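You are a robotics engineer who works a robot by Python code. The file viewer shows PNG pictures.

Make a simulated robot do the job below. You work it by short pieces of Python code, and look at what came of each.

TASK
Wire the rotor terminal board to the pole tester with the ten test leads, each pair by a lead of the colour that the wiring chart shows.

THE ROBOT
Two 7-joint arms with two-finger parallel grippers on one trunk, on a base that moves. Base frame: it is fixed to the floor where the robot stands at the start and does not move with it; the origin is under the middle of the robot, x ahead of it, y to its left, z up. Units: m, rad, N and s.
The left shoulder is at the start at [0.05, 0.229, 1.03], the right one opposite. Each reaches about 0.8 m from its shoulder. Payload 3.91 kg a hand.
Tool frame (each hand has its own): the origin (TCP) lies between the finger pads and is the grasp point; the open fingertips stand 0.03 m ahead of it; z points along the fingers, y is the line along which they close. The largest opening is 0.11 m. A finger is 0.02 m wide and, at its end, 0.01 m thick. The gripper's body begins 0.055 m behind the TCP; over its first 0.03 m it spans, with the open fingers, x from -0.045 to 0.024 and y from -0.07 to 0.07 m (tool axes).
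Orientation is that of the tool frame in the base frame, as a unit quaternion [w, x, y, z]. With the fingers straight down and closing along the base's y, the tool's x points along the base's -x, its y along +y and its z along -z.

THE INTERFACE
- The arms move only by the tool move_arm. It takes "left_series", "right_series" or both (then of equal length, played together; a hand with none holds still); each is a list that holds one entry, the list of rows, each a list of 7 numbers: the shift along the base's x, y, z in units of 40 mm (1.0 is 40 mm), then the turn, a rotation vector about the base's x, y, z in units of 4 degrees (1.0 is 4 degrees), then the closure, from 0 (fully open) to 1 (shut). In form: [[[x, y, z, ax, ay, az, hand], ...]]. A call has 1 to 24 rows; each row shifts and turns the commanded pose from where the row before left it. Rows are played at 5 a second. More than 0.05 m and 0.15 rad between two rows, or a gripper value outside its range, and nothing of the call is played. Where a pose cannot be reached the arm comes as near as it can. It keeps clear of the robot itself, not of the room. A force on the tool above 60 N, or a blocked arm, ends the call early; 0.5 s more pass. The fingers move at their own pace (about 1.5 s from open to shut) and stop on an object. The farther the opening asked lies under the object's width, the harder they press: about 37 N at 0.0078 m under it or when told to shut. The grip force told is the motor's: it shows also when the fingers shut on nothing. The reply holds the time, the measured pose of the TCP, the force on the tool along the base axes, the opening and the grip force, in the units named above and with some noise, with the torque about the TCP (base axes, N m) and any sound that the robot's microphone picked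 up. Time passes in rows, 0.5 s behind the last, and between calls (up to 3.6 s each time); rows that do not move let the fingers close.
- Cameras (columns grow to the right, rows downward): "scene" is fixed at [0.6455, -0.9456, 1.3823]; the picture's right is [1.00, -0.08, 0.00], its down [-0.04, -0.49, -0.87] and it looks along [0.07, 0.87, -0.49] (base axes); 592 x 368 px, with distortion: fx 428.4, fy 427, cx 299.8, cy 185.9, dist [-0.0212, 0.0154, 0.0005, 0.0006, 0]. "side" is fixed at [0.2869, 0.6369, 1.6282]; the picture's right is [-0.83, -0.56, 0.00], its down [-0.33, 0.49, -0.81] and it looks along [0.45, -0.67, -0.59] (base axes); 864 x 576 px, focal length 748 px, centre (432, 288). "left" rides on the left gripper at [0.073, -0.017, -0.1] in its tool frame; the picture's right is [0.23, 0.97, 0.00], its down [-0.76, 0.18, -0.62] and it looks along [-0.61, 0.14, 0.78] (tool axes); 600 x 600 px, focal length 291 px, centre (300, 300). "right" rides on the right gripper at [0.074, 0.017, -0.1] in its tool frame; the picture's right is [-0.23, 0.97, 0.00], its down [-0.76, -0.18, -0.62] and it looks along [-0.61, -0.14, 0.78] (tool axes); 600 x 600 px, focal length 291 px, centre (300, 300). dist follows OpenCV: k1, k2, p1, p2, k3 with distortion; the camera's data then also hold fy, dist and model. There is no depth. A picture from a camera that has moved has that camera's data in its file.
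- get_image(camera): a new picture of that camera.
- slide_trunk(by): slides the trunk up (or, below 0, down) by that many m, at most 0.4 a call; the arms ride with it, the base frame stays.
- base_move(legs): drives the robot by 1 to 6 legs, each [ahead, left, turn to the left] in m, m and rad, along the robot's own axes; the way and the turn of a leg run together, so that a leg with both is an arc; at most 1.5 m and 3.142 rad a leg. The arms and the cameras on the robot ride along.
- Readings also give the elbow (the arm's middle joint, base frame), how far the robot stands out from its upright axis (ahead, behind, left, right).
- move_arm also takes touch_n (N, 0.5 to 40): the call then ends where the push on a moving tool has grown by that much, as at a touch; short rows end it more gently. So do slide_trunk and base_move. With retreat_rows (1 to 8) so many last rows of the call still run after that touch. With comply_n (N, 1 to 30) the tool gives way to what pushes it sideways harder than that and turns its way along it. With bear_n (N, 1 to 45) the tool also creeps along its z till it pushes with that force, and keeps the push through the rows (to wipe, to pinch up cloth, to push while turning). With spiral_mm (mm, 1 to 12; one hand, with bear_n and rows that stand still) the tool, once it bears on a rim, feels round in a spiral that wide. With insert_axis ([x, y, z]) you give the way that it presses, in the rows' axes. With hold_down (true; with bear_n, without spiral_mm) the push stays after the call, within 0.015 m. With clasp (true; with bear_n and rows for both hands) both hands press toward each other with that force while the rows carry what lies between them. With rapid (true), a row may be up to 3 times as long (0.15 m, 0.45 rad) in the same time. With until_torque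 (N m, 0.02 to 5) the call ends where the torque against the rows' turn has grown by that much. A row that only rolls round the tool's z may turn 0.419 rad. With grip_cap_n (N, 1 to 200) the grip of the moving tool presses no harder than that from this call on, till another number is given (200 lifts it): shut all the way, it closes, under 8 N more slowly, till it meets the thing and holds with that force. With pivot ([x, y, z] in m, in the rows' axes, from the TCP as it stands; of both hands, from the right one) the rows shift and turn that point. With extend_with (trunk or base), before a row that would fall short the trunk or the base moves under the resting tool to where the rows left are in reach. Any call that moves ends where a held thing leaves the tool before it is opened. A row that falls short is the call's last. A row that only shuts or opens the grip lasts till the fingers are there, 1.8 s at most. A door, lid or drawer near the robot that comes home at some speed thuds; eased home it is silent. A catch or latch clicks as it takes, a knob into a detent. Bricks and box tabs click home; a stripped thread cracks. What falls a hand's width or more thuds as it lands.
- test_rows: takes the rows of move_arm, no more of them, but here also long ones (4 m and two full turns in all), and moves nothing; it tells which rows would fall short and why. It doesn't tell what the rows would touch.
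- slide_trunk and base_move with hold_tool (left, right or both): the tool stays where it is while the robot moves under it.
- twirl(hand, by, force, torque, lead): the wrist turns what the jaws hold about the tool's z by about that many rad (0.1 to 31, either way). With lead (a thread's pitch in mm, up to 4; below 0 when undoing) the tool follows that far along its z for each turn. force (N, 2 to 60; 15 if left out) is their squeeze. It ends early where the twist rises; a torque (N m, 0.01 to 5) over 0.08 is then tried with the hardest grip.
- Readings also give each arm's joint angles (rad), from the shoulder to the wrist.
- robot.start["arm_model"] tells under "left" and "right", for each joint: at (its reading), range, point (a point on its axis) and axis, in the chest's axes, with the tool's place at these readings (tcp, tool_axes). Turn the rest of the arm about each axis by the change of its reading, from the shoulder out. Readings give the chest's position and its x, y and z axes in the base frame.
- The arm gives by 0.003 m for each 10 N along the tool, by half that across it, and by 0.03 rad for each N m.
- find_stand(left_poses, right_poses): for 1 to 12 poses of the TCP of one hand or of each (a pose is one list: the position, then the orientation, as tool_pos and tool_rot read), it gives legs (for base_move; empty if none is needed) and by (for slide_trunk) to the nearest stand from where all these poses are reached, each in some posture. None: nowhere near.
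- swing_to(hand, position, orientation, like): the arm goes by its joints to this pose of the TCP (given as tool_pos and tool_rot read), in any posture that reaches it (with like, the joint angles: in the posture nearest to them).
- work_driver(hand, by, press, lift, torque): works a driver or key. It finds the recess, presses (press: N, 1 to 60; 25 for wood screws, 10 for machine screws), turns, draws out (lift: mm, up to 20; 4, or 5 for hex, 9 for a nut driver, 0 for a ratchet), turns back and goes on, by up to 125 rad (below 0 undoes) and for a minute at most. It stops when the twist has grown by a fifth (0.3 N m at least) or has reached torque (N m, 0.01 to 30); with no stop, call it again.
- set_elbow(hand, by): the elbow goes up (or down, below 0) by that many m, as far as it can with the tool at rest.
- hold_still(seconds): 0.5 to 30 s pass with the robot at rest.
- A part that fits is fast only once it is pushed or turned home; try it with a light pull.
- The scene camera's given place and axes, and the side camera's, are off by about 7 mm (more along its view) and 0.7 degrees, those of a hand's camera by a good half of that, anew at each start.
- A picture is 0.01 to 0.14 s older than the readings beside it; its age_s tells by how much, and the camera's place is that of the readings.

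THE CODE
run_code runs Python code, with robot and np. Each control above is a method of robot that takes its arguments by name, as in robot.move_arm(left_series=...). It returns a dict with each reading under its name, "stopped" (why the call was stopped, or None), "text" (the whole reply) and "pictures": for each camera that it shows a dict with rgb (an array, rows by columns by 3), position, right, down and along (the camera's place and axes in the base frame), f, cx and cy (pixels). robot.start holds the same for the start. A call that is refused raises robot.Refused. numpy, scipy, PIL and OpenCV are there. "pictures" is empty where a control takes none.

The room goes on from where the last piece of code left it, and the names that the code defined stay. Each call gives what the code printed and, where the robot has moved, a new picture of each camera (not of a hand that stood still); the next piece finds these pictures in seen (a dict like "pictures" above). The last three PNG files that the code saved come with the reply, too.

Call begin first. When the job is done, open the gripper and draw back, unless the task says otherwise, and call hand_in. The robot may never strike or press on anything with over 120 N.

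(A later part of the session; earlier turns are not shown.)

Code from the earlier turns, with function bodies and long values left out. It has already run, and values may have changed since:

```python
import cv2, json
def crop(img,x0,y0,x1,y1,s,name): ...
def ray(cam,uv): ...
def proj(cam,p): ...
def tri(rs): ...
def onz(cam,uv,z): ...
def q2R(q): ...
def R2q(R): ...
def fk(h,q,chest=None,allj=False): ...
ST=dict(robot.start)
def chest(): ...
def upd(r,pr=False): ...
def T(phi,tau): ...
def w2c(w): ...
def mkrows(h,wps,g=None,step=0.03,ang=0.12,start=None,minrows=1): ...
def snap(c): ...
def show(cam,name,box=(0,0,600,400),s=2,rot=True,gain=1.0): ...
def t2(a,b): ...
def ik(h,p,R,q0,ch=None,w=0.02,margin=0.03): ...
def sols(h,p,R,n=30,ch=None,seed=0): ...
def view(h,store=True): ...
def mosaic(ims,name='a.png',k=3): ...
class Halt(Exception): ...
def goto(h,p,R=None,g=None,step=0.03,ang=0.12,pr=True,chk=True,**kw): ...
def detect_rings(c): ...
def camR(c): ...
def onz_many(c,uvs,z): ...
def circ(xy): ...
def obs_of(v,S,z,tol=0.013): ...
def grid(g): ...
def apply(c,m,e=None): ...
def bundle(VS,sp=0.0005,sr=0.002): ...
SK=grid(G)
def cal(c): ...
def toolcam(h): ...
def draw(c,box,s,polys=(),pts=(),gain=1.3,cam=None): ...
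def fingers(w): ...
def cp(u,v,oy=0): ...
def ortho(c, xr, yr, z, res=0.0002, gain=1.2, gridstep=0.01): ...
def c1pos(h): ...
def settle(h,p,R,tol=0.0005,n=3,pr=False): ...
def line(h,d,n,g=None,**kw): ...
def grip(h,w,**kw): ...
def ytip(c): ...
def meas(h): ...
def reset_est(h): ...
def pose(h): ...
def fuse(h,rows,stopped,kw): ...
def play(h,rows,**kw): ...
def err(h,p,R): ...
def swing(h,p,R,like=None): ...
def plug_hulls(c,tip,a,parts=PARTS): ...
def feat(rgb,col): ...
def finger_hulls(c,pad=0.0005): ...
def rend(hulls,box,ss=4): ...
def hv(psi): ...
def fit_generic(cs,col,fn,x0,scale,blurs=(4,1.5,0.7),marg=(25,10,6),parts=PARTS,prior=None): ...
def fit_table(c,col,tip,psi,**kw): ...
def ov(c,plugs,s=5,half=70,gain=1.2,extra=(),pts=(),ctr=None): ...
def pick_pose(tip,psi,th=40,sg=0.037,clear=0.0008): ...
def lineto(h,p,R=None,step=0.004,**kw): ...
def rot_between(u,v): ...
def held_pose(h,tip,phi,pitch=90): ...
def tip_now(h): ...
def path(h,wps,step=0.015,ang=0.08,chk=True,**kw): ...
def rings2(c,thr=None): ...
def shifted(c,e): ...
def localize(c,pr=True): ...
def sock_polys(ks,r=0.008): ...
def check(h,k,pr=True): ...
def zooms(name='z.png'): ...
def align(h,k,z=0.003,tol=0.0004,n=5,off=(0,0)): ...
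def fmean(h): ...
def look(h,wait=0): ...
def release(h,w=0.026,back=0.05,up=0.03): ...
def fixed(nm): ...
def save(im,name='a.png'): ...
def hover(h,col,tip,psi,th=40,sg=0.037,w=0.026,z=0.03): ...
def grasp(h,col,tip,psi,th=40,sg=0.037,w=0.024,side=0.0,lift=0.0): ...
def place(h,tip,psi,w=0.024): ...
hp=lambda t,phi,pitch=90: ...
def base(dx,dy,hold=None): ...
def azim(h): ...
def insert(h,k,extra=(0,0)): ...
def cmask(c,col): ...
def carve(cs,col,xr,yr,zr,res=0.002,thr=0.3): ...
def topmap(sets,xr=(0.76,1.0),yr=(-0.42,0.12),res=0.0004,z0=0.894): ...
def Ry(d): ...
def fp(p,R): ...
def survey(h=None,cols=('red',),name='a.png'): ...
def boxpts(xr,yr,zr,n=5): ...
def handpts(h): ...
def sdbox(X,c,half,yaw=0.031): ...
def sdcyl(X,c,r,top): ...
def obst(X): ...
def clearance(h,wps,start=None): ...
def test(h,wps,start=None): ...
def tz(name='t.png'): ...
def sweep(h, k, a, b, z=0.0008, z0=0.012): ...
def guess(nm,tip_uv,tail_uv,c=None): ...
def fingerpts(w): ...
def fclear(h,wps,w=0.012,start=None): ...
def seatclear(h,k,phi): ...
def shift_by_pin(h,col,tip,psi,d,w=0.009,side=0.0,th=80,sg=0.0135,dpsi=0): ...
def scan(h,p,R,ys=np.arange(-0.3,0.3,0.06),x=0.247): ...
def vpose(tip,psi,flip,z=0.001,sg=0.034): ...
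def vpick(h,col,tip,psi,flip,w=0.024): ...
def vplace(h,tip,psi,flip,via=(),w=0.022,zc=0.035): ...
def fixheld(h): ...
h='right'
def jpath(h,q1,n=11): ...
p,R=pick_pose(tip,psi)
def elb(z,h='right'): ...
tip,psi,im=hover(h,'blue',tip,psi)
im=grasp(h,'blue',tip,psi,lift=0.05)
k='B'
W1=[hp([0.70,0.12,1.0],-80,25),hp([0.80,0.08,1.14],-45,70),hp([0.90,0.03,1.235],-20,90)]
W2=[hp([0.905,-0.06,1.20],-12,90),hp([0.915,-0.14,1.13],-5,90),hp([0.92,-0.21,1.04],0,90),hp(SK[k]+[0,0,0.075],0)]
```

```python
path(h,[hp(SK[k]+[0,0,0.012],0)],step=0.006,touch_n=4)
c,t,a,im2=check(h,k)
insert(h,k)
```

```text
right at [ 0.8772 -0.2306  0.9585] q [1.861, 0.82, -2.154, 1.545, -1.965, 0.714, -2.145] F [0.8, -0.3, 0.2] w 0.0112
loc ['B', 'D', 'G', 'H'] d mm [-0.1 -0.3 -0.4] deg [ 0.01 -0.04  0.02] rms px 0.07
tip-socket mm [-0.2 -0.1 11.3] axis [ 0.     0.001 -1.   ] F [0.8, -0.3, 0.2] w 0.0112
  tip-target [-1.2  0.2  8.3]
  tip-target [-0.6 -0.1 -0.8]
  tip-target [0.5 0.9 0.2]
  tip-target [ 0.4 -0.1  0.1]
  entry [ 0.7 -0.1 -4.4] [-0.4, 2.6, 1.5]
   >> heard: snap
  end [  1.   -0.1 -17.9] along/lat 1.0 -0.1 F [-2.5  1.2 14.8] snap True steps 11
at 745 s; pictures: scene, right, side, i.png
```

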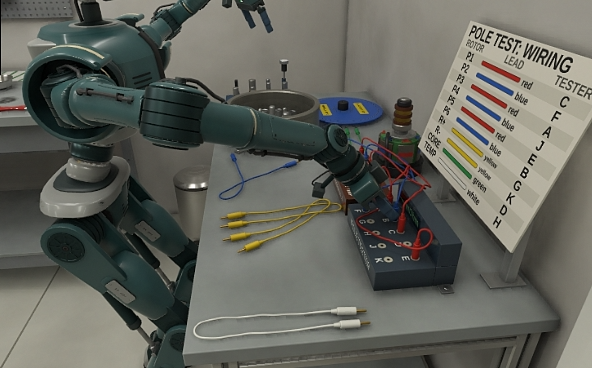

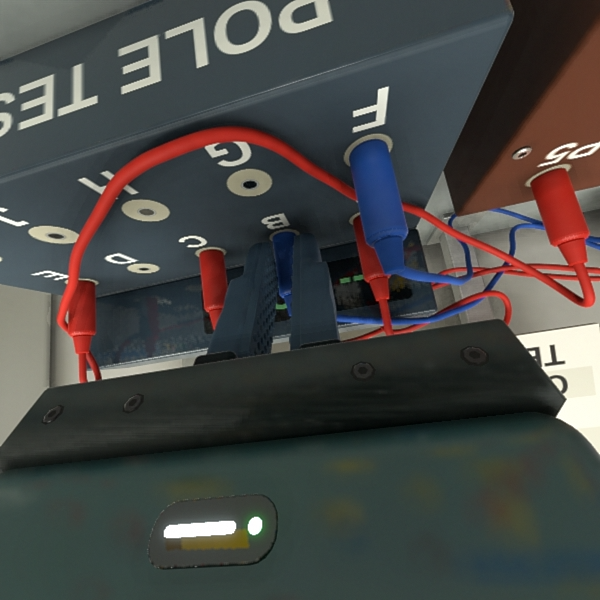

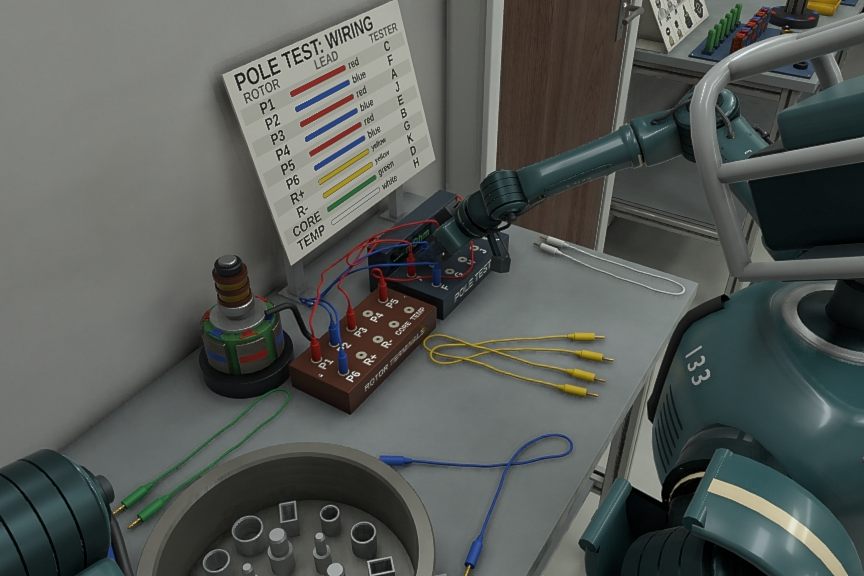

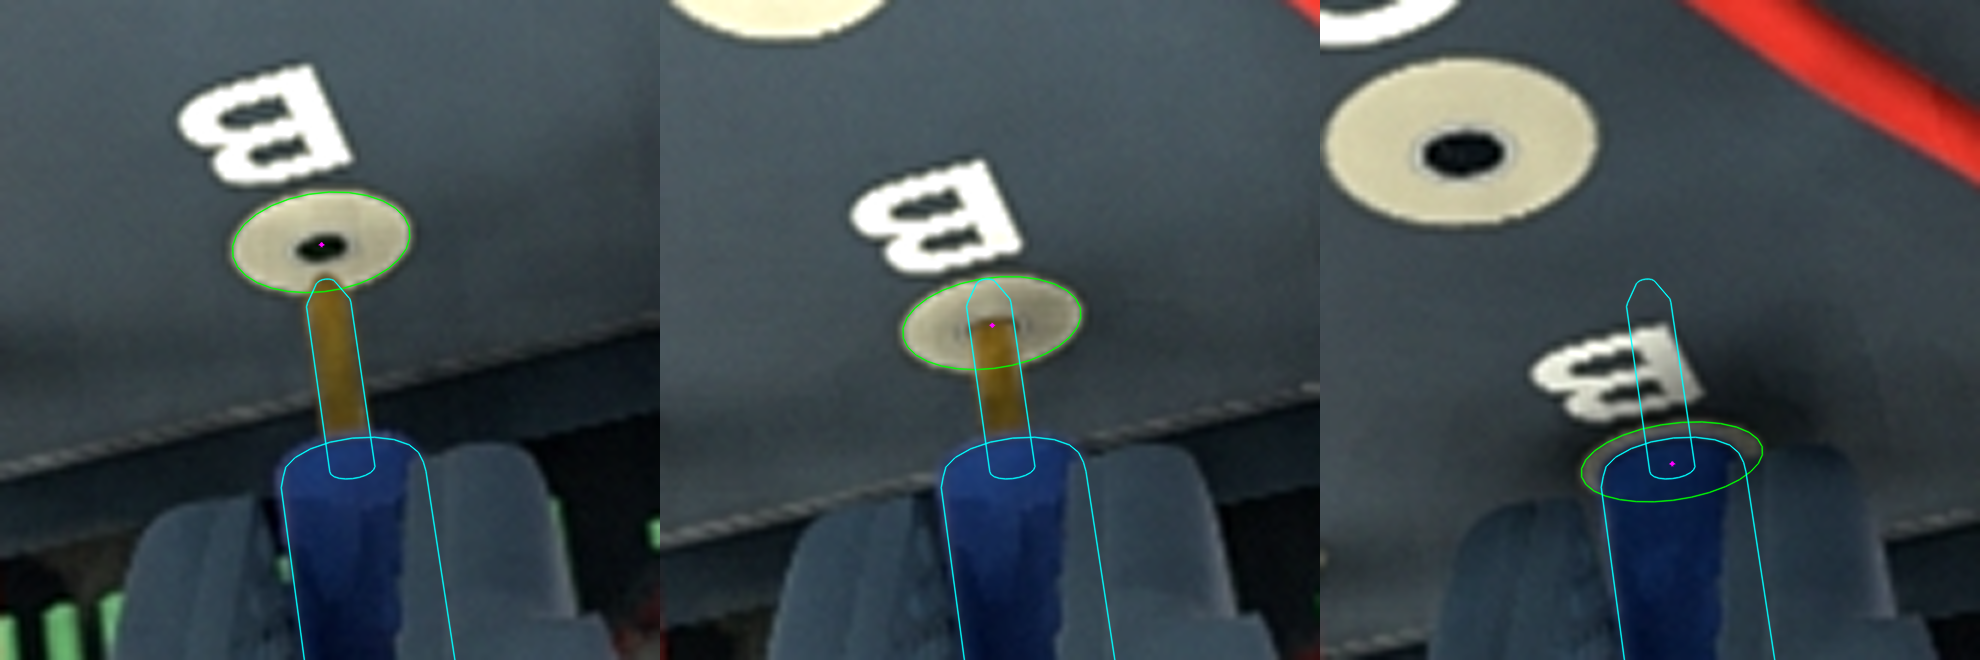

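```python
release(h,up=0.05)
tip,psi=(0.5338,0.2187),103
p,R=pick_pose(tip,psi)
path(h,[(np.array([0.74,-0.12,1.06]),T(-20,20)),(np.array([0.62,0.08,1.03]),T(-60,-15))],step=0.03,ang=0.12); elb(1.15)
print(test(h,[(p+[0,0,0.07],R),(p,R)]))
for s in sols(h,p,R,20): print(round(s[0],2),s[1].round(2),s[2].round(2))
tz()
```

```text
unloaded [0.9, 0.7, 2.4]
right at [0.6202 0.0807 1.0298] q [1.97, 0.337, -1.82, 1.81, -1.044, 1.187, -0.752] F [0.8, 1.0, 0.2] w 0.0262
elbow [0.5956, -0.251, 1.155] [1.573, 0.346, -1.374, 1.808, -1.368, 1.55, -0.614]
every row is in reach
0.55 [ 0.71  0.35 -1.18  1.96 -1.92  1.07 -0.51] [ 0.5  -0.26  0.93]
0.55 [ 0.59  0.3  -1.05  1.96 -1.98  1.19 -0.57] [ 0.47 -0.24  0.9 ]
0.36 [ 0.21 -0.04 -0.64  1.96  0.86 -1.64  2.3 ] [ 0.38 -0.14  0.85]
0.34 [ 1.7   0.22 -2.22  1.96 -1.22  0.09 -0.52] [ 0.6  -0.22  1.18]
0.29 [ 0.16 -0.11 -0.58  1.96 -2.34  1.7  -0.91] [ 0.36 -0.12  0.85]
0.27 [ 1.77  0.16 -2.3   1.96  0.42  0.03 -2.1 ] [ 0.6 -0.2  1.2]
0.2 [ 0.11 -0.2  -0.52  1.96  0.72 -1.77  2.16] [ 0.35 -0.09  0.85]
0.09 [ 1.75  0.18 -2.28  1.96  2.77 -0.03  1.82] [ 0.6  -0.21  1.19]
0.07 [ 1.83  0.11 -2.36  1.96  1.3   0.1  -2.93] [ 0.6  -0.18  1.21]
0.05 [ 0.03 -0.35 -0.42  1.96  0.58 -1.88  2.02] [ 0.32 -0.05  0.86]
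0.03 [ 0.02 -0.37 -0.41  1.96  0.56 -1.89  2.  ] [ 0.32 -0.05  0.86]
0.03 [ 0.02 -0.37 -0.41  1.96 -2.59  1.89 -1.15] [ 0.32 -0.05  0.86]
0.03 [ 0.02 -0.37 -0.41  1.96 -2.59  1.89 -1.15] [ 0.32 -0.05  0.86]
at 755 s; pictures: scene, right, side, t.png
```

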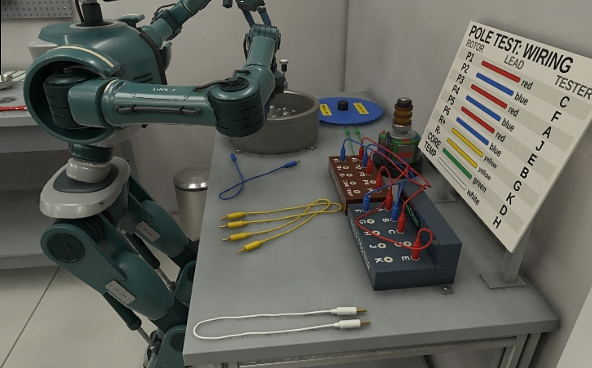

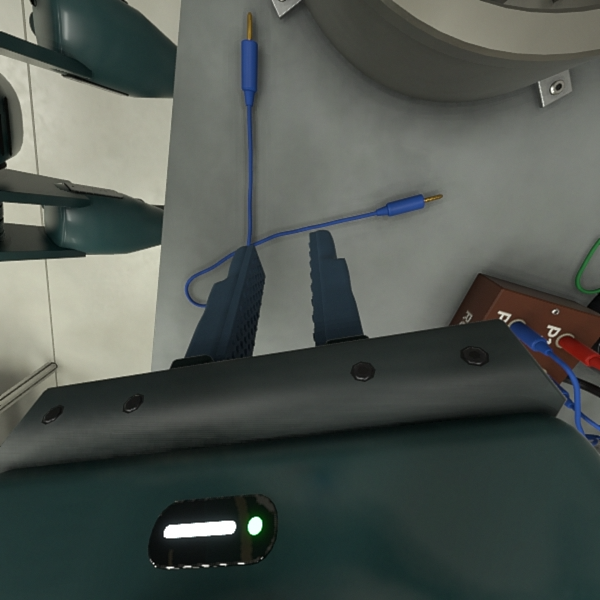

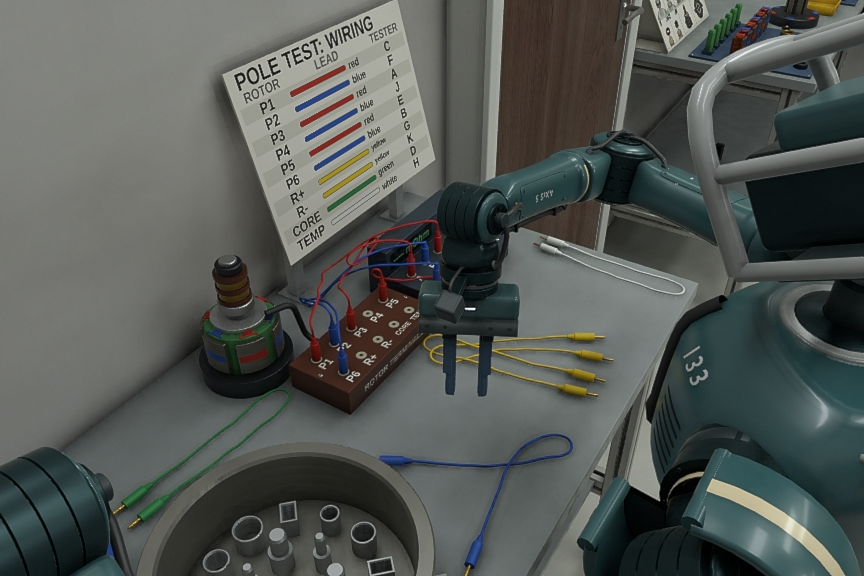

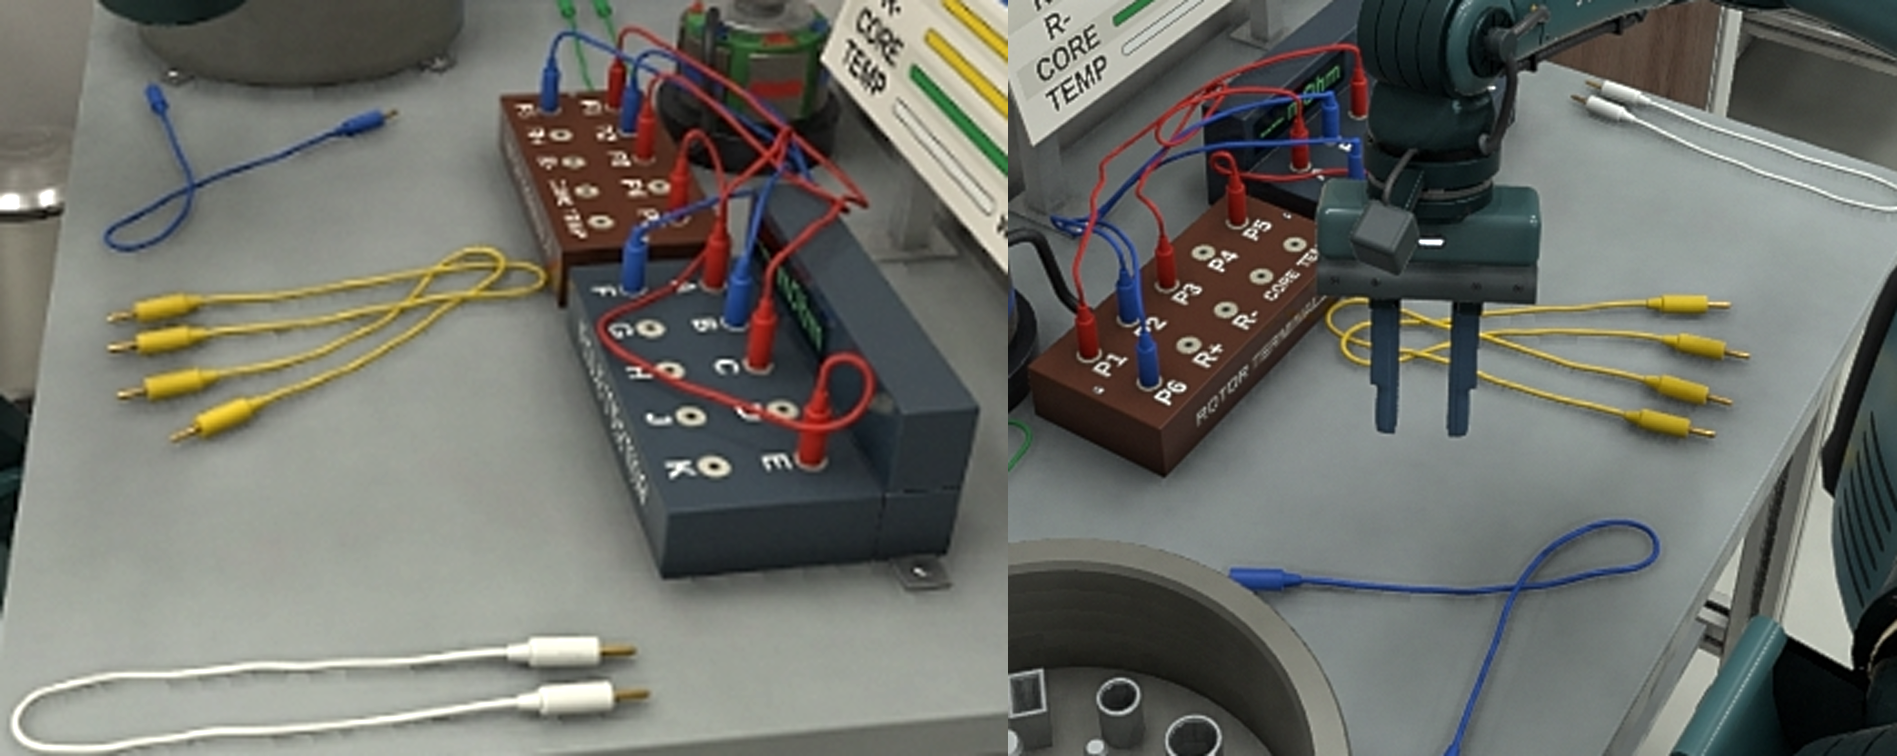

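```python
path(h,[(p+[0,0,0.07],R)],step=0.025,ang=0.1); elb(1.07)
tip,psi,im0=hover(h,'blue',tip,psi); print(ST[h+'_joint angles'],ST[h+'_elbow'])
im=grasp(h,'blue',tip,psi,lift=0.05); fixheld(h); save(np.hstack([im0,im]),'i.png'); print(ST[h+'_joint angles'],ST[h+'_elbow'])
k='P4'
for ph in (-20,-10,0,10,20): print(ph,seatclear(h,k,ph))
W=[hp([0.61,0.18,0.93],-105,0),hp([0.70,0.11,0.96],-95,25),hp([0.77,0.03,0.98],-55,65),hp([0.84,-0.05,0.98],-10,90),hp(SK[k]+[0,0,0.06],-5)]
print(test(h,W))
```

```text
right at [0.5459 0.1666 0.9459] q [1.121, 0.415, -1.405, 2.061, -1.733, 0.885, -0.279] F [-1.6, -0.3, 0.1] w 0.0262
elbow [0.5726, -0.2744, 1.0598] [1.262, 0.428, -1.543, 2.058, -1.67, 0.757, -0.258]
plug [0.5347 0.2196 0.8558] 103.2 q 0.039
[1.189, 0.429, -1.59, 2.023, -1.73, 0.712, -0.307] [0.565, -0.2769, 1.0393]
held {'tip': array([ 0.0183, -0.0003,  0.0547]), 'a': array([ 0.6426, -0.0164,  0.7661]), 'col': 'blue'} w 0.0113 q 0.02 c1 height 0.5 F [-0.3, 0.8, 0.4]
[1.227, 0.424, -1.567, 2.028, -1.681, 0.737, -0.307] [0.571, -0.2733, 1.0524]
-20 ((0.0043, 'P3', 0), (0.0336, 'plugP6', 0))
-10 ((0.007, 'P3', 0), (0.0415, 'plugP6', 0))
0 ((0.0088, 'P3', 0), (0.0553, 'plugP6', 0))
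10 ((0.0079, 'P5', 0), (0.0448, 'plugF', 0))
20 ((0.0059, 'P5', 0), (0.0343, 'plugF', 0))
every row is in reach
at 766 s; pictures: scene, right, side, i.png
```

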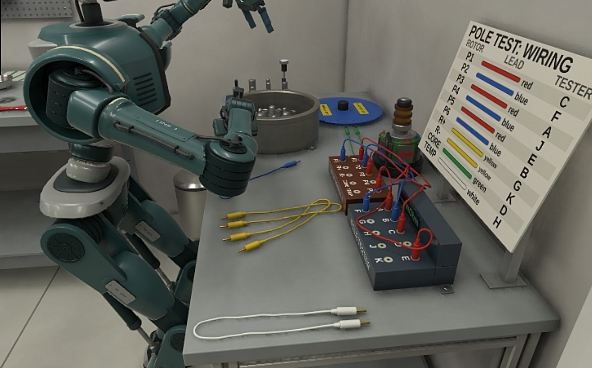

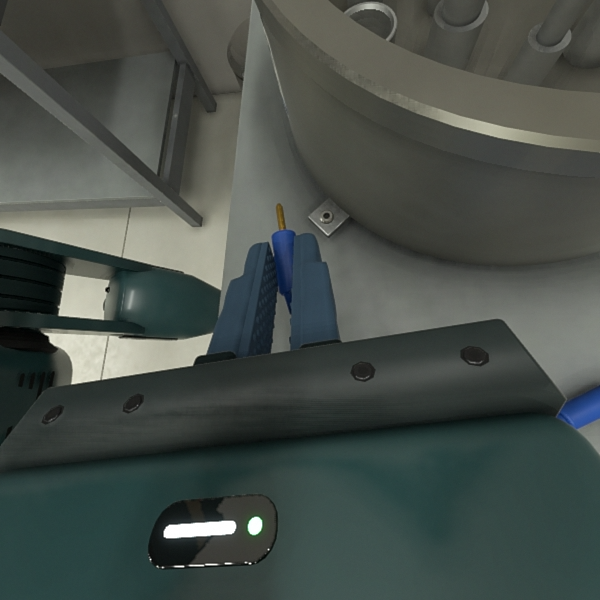

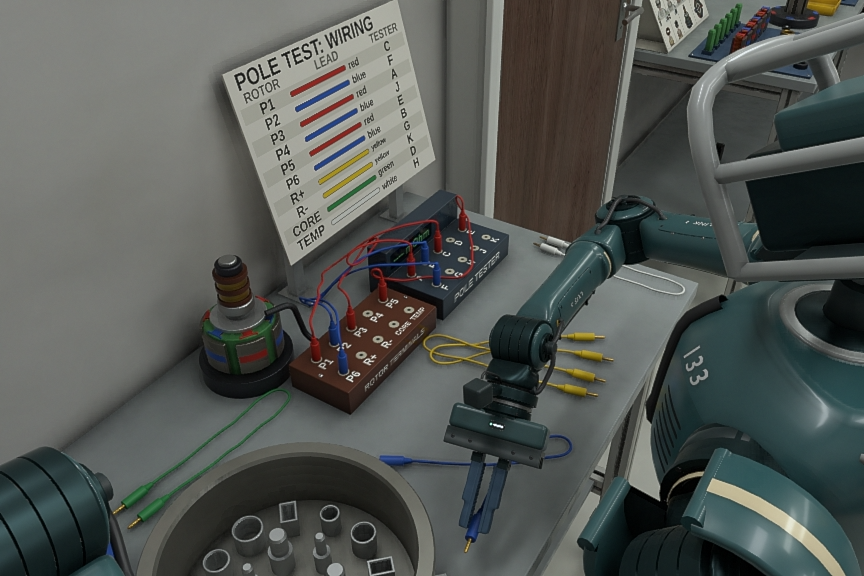

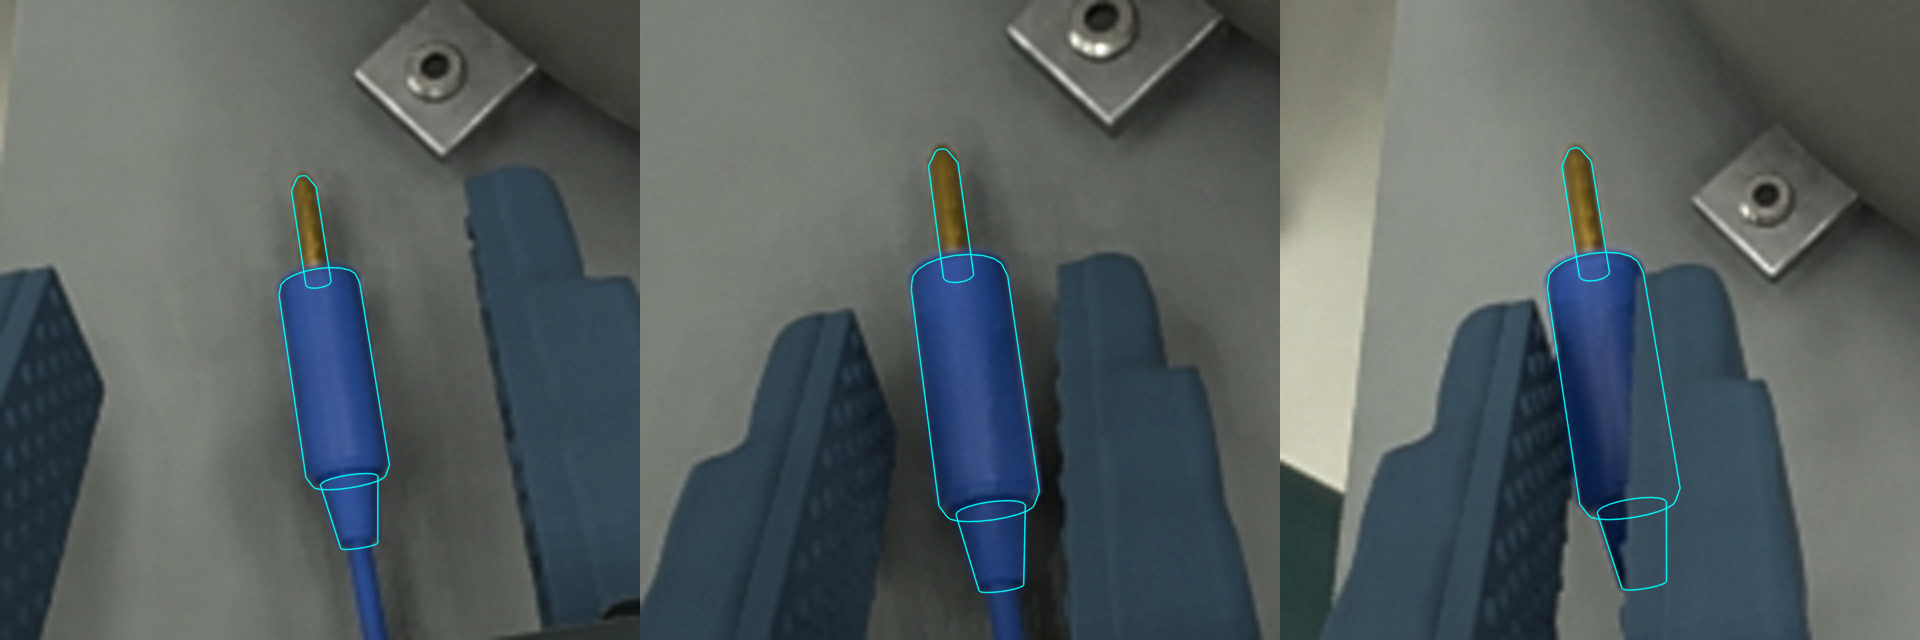

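```python
path(h,W[:3],step=0.012); elb(1.17)
path(h,W[3:],step=0.012); c,t,a,im2=check(h,k); save(im2,'i.png'); tz()
```

```text
right at [0.7732 0.0275 1.0383] q [1.768, 0.157, -1.642, 1.293, -1.602, 1.719, -1.061] F [-0.2, 0.3, -1.0] w 0.0112
elbow [0.6059, -0.193, 1.1732] [1.632, 0.152, -1.433, 1.293, -1.787, 1.862, -1.08]
right at [ 0.8726 -0.0618  1.0066] q [1.62, 0.499, -1.653, 1.525, -2.18, 1.236, -1.901] F [0.1, 0.4, 1.2] w 0.0112
loc ['P4', 'TEMP'] d mm [0.5 0.4 0.6] deg [-0.01  0.01  0.03] rms px 0.05
tip-socket mm [ 0.3  0.5 59.6] axis [-0.001 -0.001 -1.   ] F [0.1, 0.4, 1.2] w 0.0112
at 780 s; pictures: scene, right, side, i.png, t.png
```

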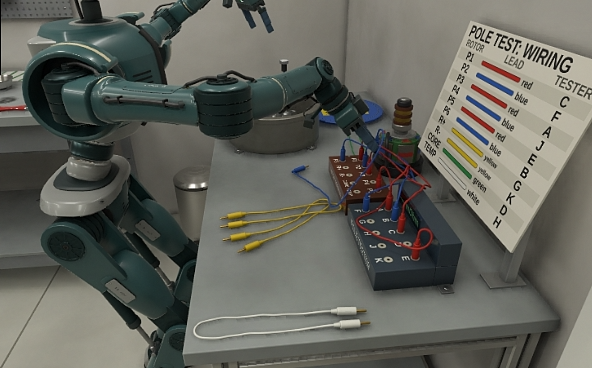

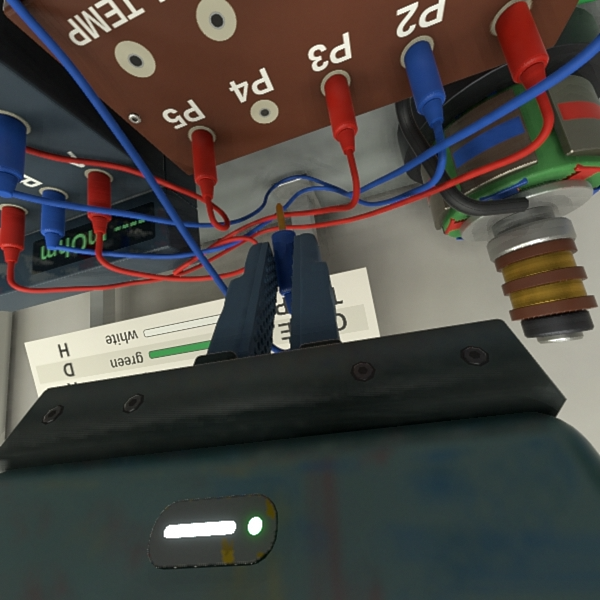

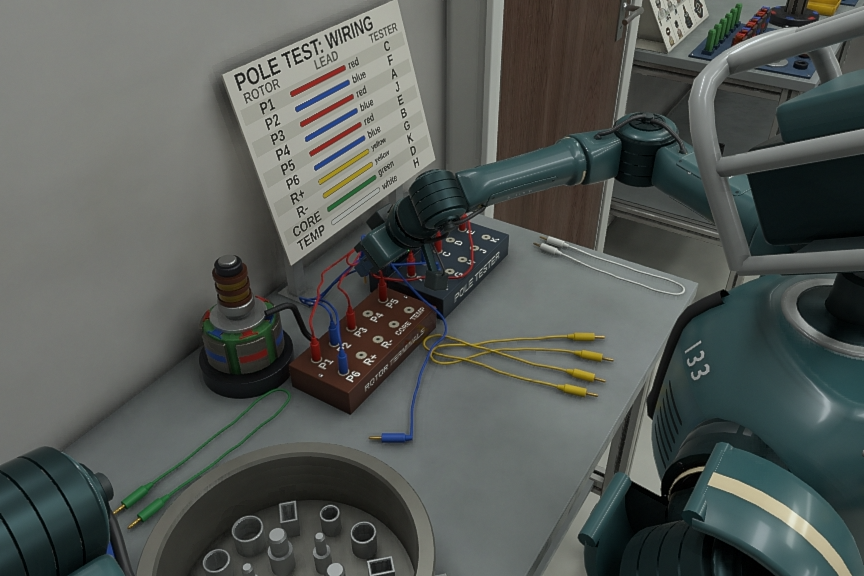

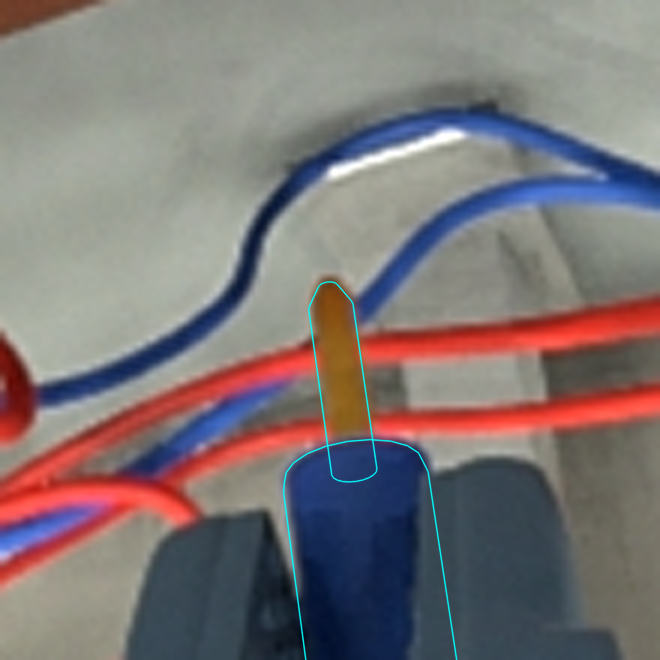

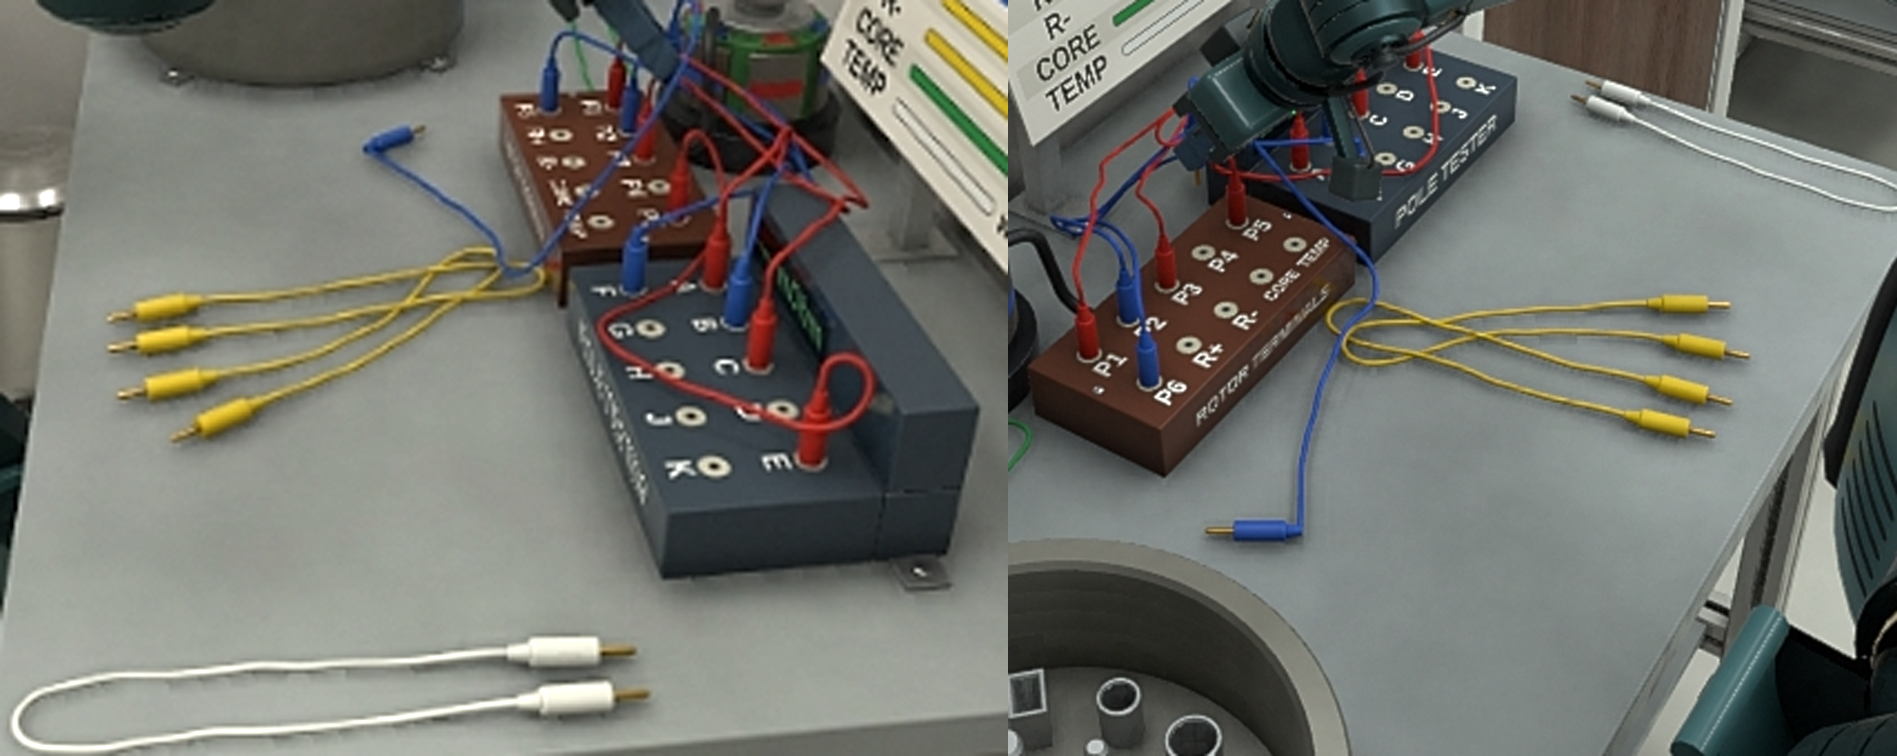

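```python
path(h,[hp(SK[k]+[0,0,0.012],-5)],step=0.006,touch_n=4)
c,t,a,im2=check(h,k)
insert(h,k); release(h,up=0.05); tz()
```

```text
right at [ 0.8729 -0.0615  0.9604] q [1.545, 0.49, -1.691, 1.51, -2.26, 1.175, -1.85] F [0.1, -0.1, -0.6] w 0.0112
loc ['P4', 'Rm', 'CORE', 'TEMP'] d mm [1.  0.6 0.2] deg [-0.03 -0.02  0.04] rms px 0.04
tip-socket mm [ 1.1  0.9 13. ] axis [-0.    -0.001 -1.   ] F [0.1, -0.1, -0.6] w 0.0112
  tip-target [ 0.2  1.3 10. ]
  tip-target [-1.7  0.4 -0.4]
  tip-target [-0.8  0.3  0.4]
  tip-target [ 0.2 -0.5 -0.3]
  entry [ 0.8 -0.4 -4.7] [-1.8, 1.7, 1.8]
   >> heard: snap
  end [  1.   -0.4 -17.9] along/lat 1.0 -0.3 F [-3.9  0.1 14.6] snap True steps 11
unloaded [-1.1, 1.8, 2.9]
at 803 s; pictures: scene, right, side, i.png, t.png
```

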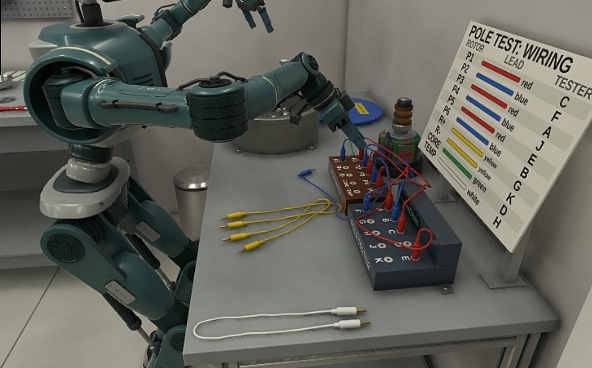

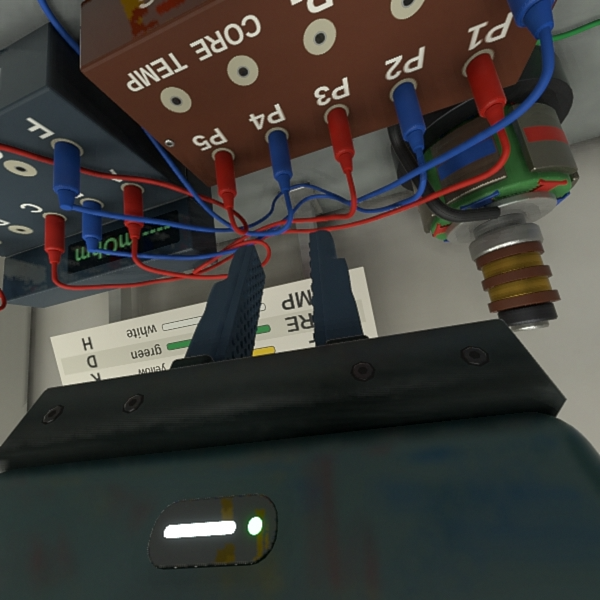

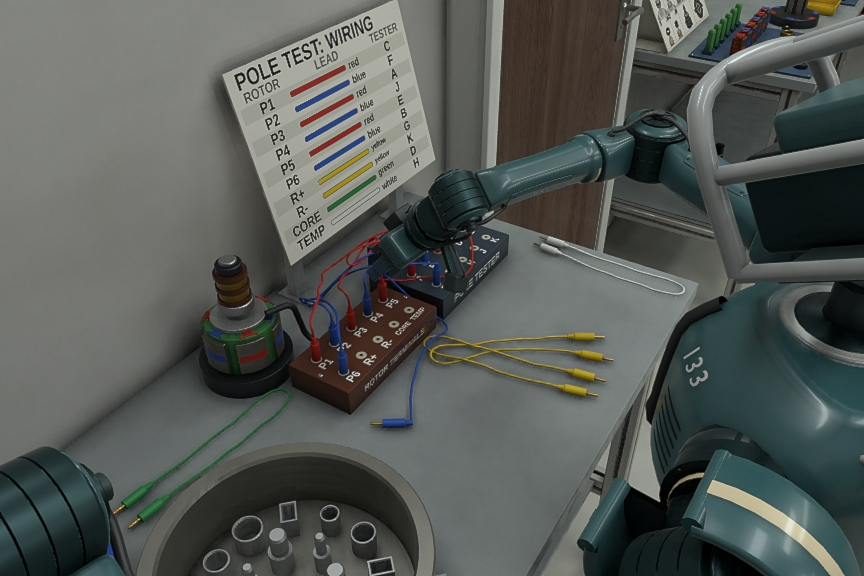

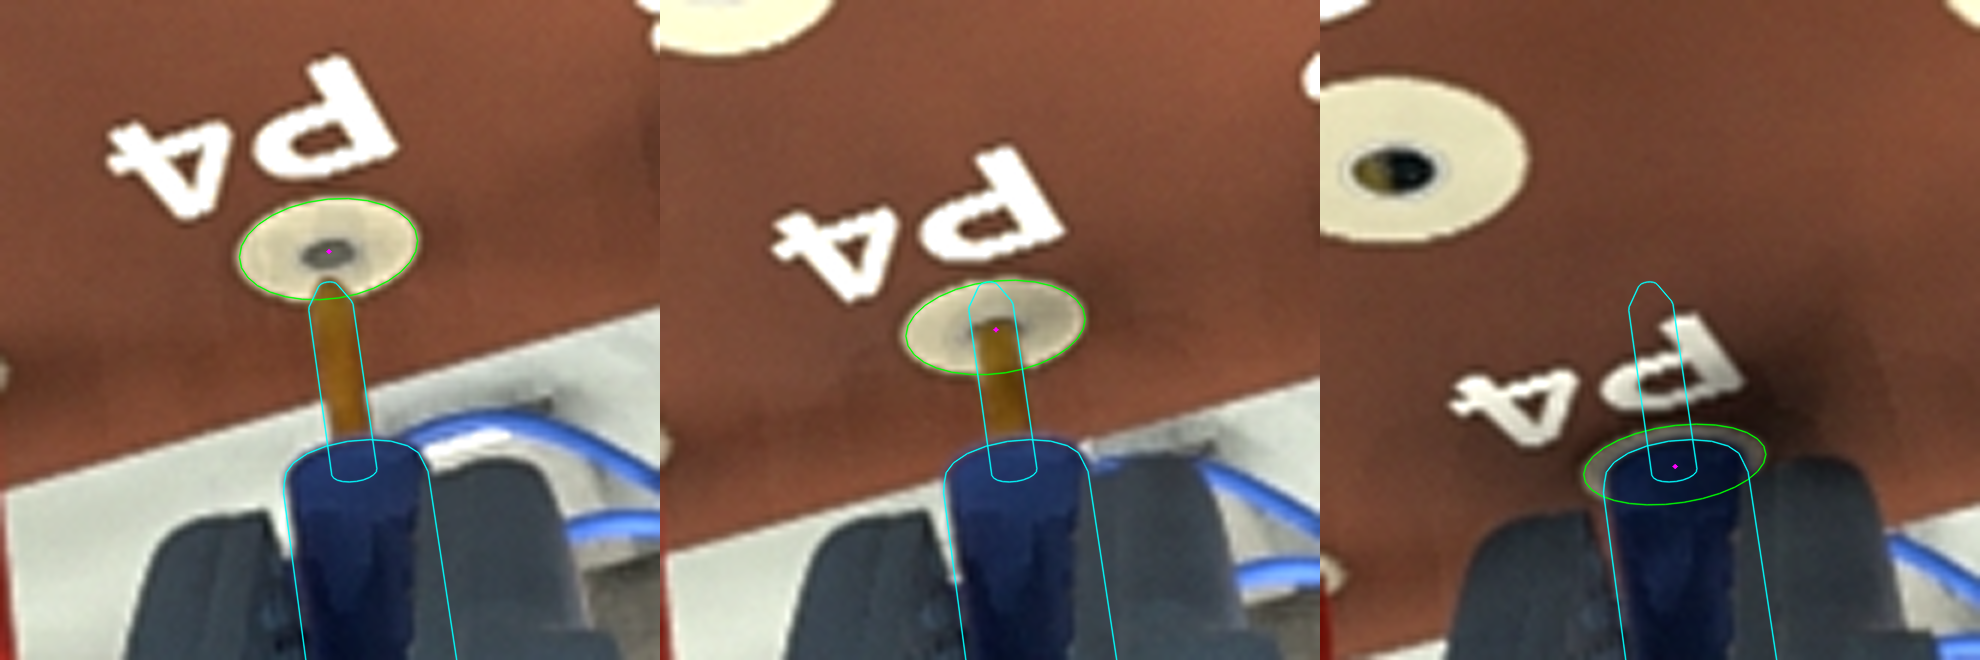

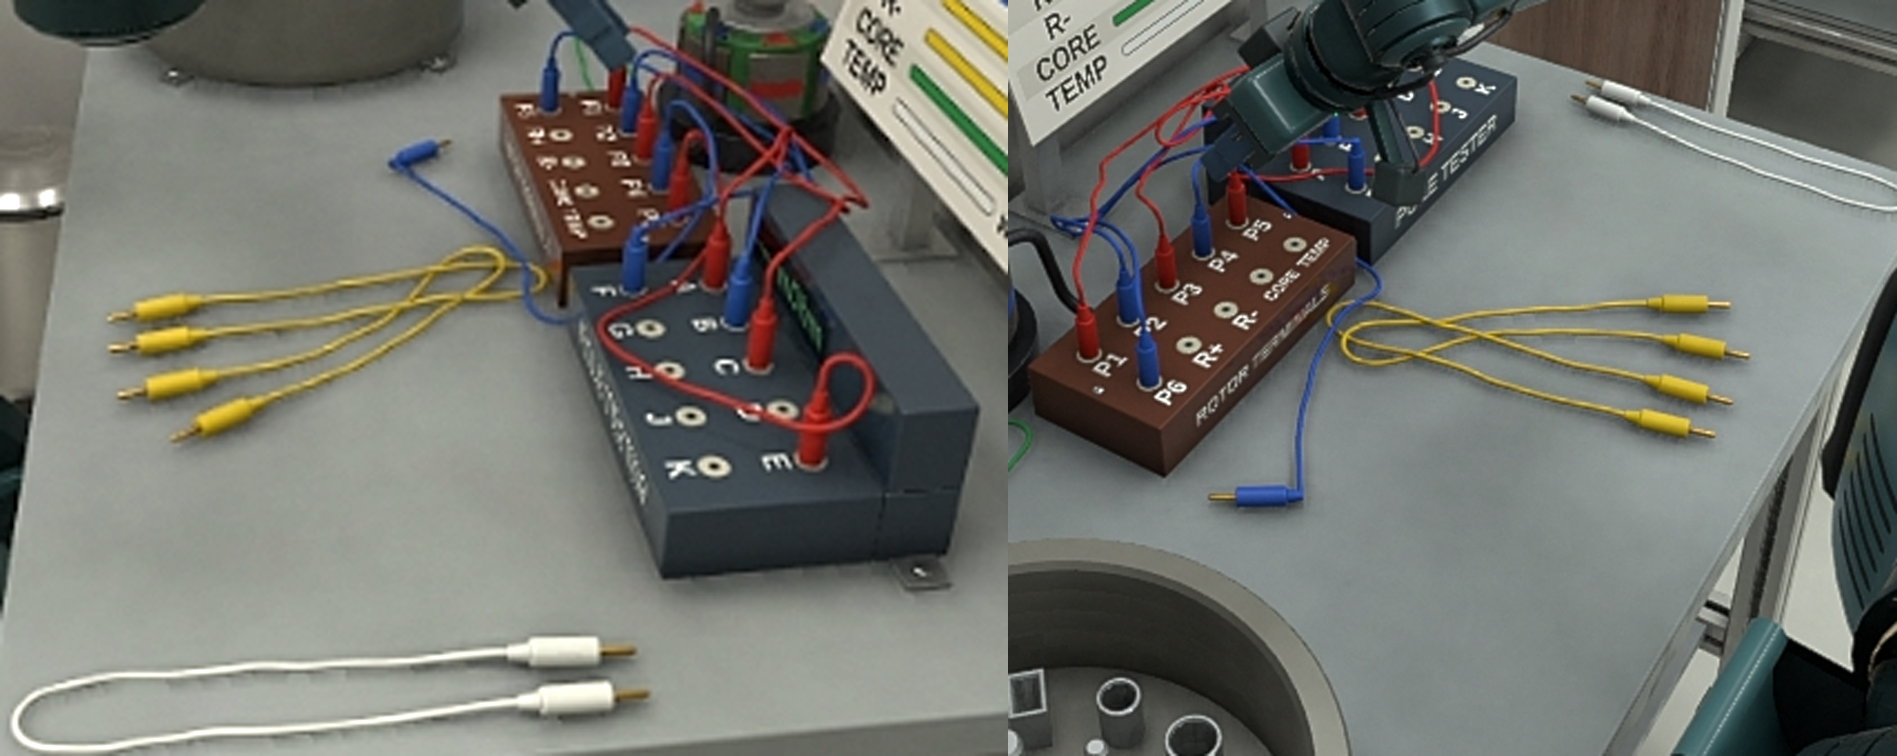

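```python
g1=guess('side',(113,513),(155,482)); g2=guess('side',(128,527),(168,495))
for g in (g1,g2):
    p,R=pick_pose(*g); print(clearance(h,[(p,R)],(p+[0,0,0.08],R)))
    scan(h,p,R,ys=np.arange(0.06,0.45,0.06))
c=fixed('side'); save(cv2.resize(c['rgb'][360:576,60:360],None,fx=4,fy=4,interpolation=cv2.INTER_CUBIC),'a.png')
print({k_:ST[k_] for k_ in ST if 'stand' in k_ or 'robot' in k_})
```

```text
guess [0.9424 0.3869 0.8558] 85.47410959019305 0.06080458509663947
guess [0.9099 0.3897 0.8558] 87.41234844406385 0.059059754837130586
(0.0157, 'rotor', 0)
0.06 A None B None
0.12 A None B None
0.18 A None B None
0.24 A None B None
0.3 A None B None
0.36 A None B None
0.42 A None B None
(0.0245, 'pot', 0)
0.06 A None B None
0.12 A None B None
0.18 A None B None
0.24 A None B None
0.3 A None B None
0.36 A None B None
0.42 A None B None
{'robot x, y, heading': [0.2459, 0.0648, -0.006], 'stands out': [0.623, 0.295, 0.617, 0.436]}
at 803 s; pictures: a.png
```

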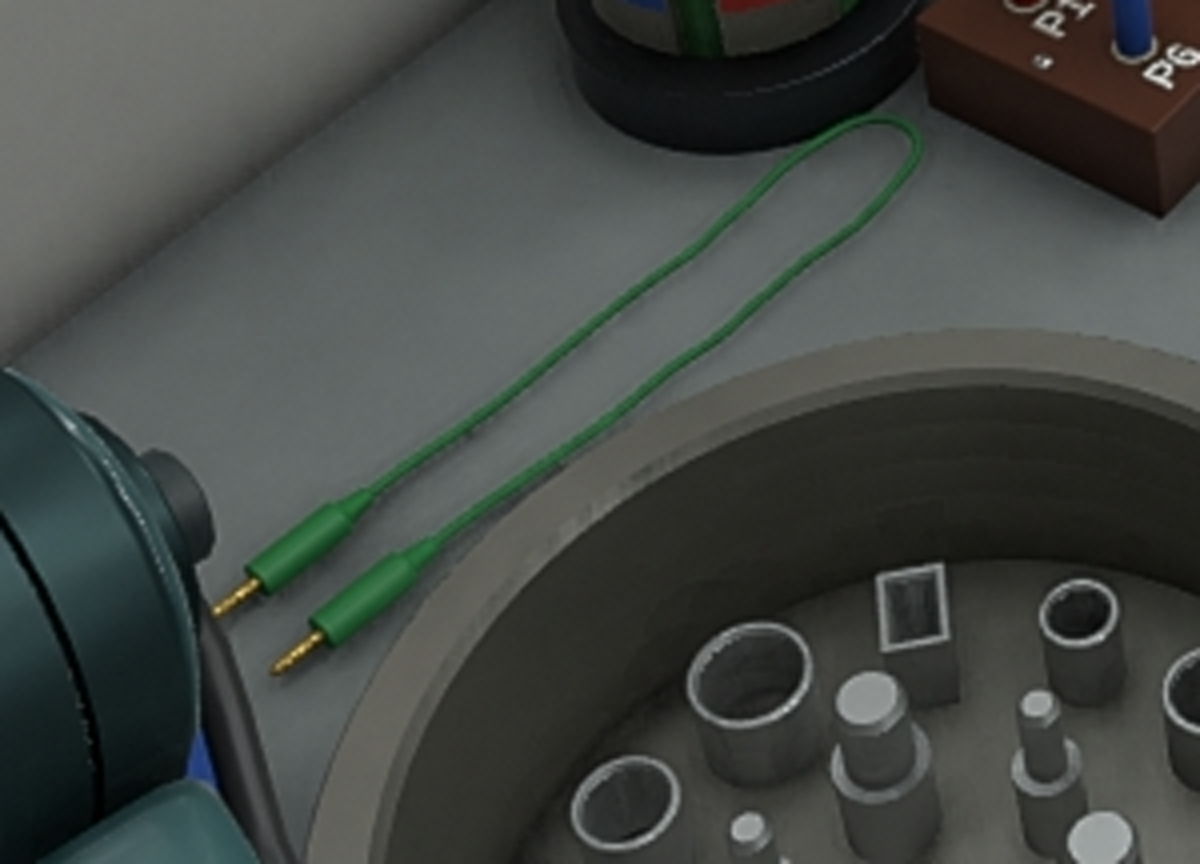

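```python
print(ST['chest position'],ST['left_joint angles'])
for g in (g1,g2):
    p,R=pick_pose(*g)
    for y in (0.14,0.3,0.45):
        s=sols('right',p,R,12,ch=(np.array([0.247,y,1.149]),np.eye(3))); print('R tilt',y,[(round(a,2),b.round(2).tolist()) for a,b,_ in s[:2]])
    for flip in (0,1):
        p,R=vpose(g[0],g[1],flip)
        for y in (0.14,0.3):
            s=sols('right',p,R,12,ch=(np.array([0.247,y,1.149]),np.eye(3))); print('R vert',flip,y,[(round(a,2),b.round(2).tolist()) for a,b,_ in s[:2]])
        s=sols('left',p,R,16); print('L vert',flip,clearance('left',[(p,R)],(p+[0,0,0.08],R)),[(round(a,2),b.round(2).tolist()) for a,b,_ in s[:3]])
```

```text
[0.2468, 0.0624, 1.1485] [2.283, 1.552, -1.646, 1.712, -1.745, 1.848, -2.548]
R tilt 0.14 []
R tilt 0.3 []
R tilt 0.45 []
R vert 0 0.14 []
R vert 0 0.3 []
L vert 0 (0.0521, 'pot', 0) []
R vert 1 0.14 []
R vert 1 0.3 []
L vert 1 (0.0505, 'lid', 0) []
R tilt 0.14 []
R tilt 0.3 []
R tilt 0.45 []
R vert 0 0.14 []
R vert 0 0.3 []
L vert 0 (0.0211, 'pot', 0) []
R vert 1 0.14 []
R vert 1 0.3 []
L vert 1 (0.0211, 'pot', 0) []
at 803 s; pictures: none, as the robot has not moved
```

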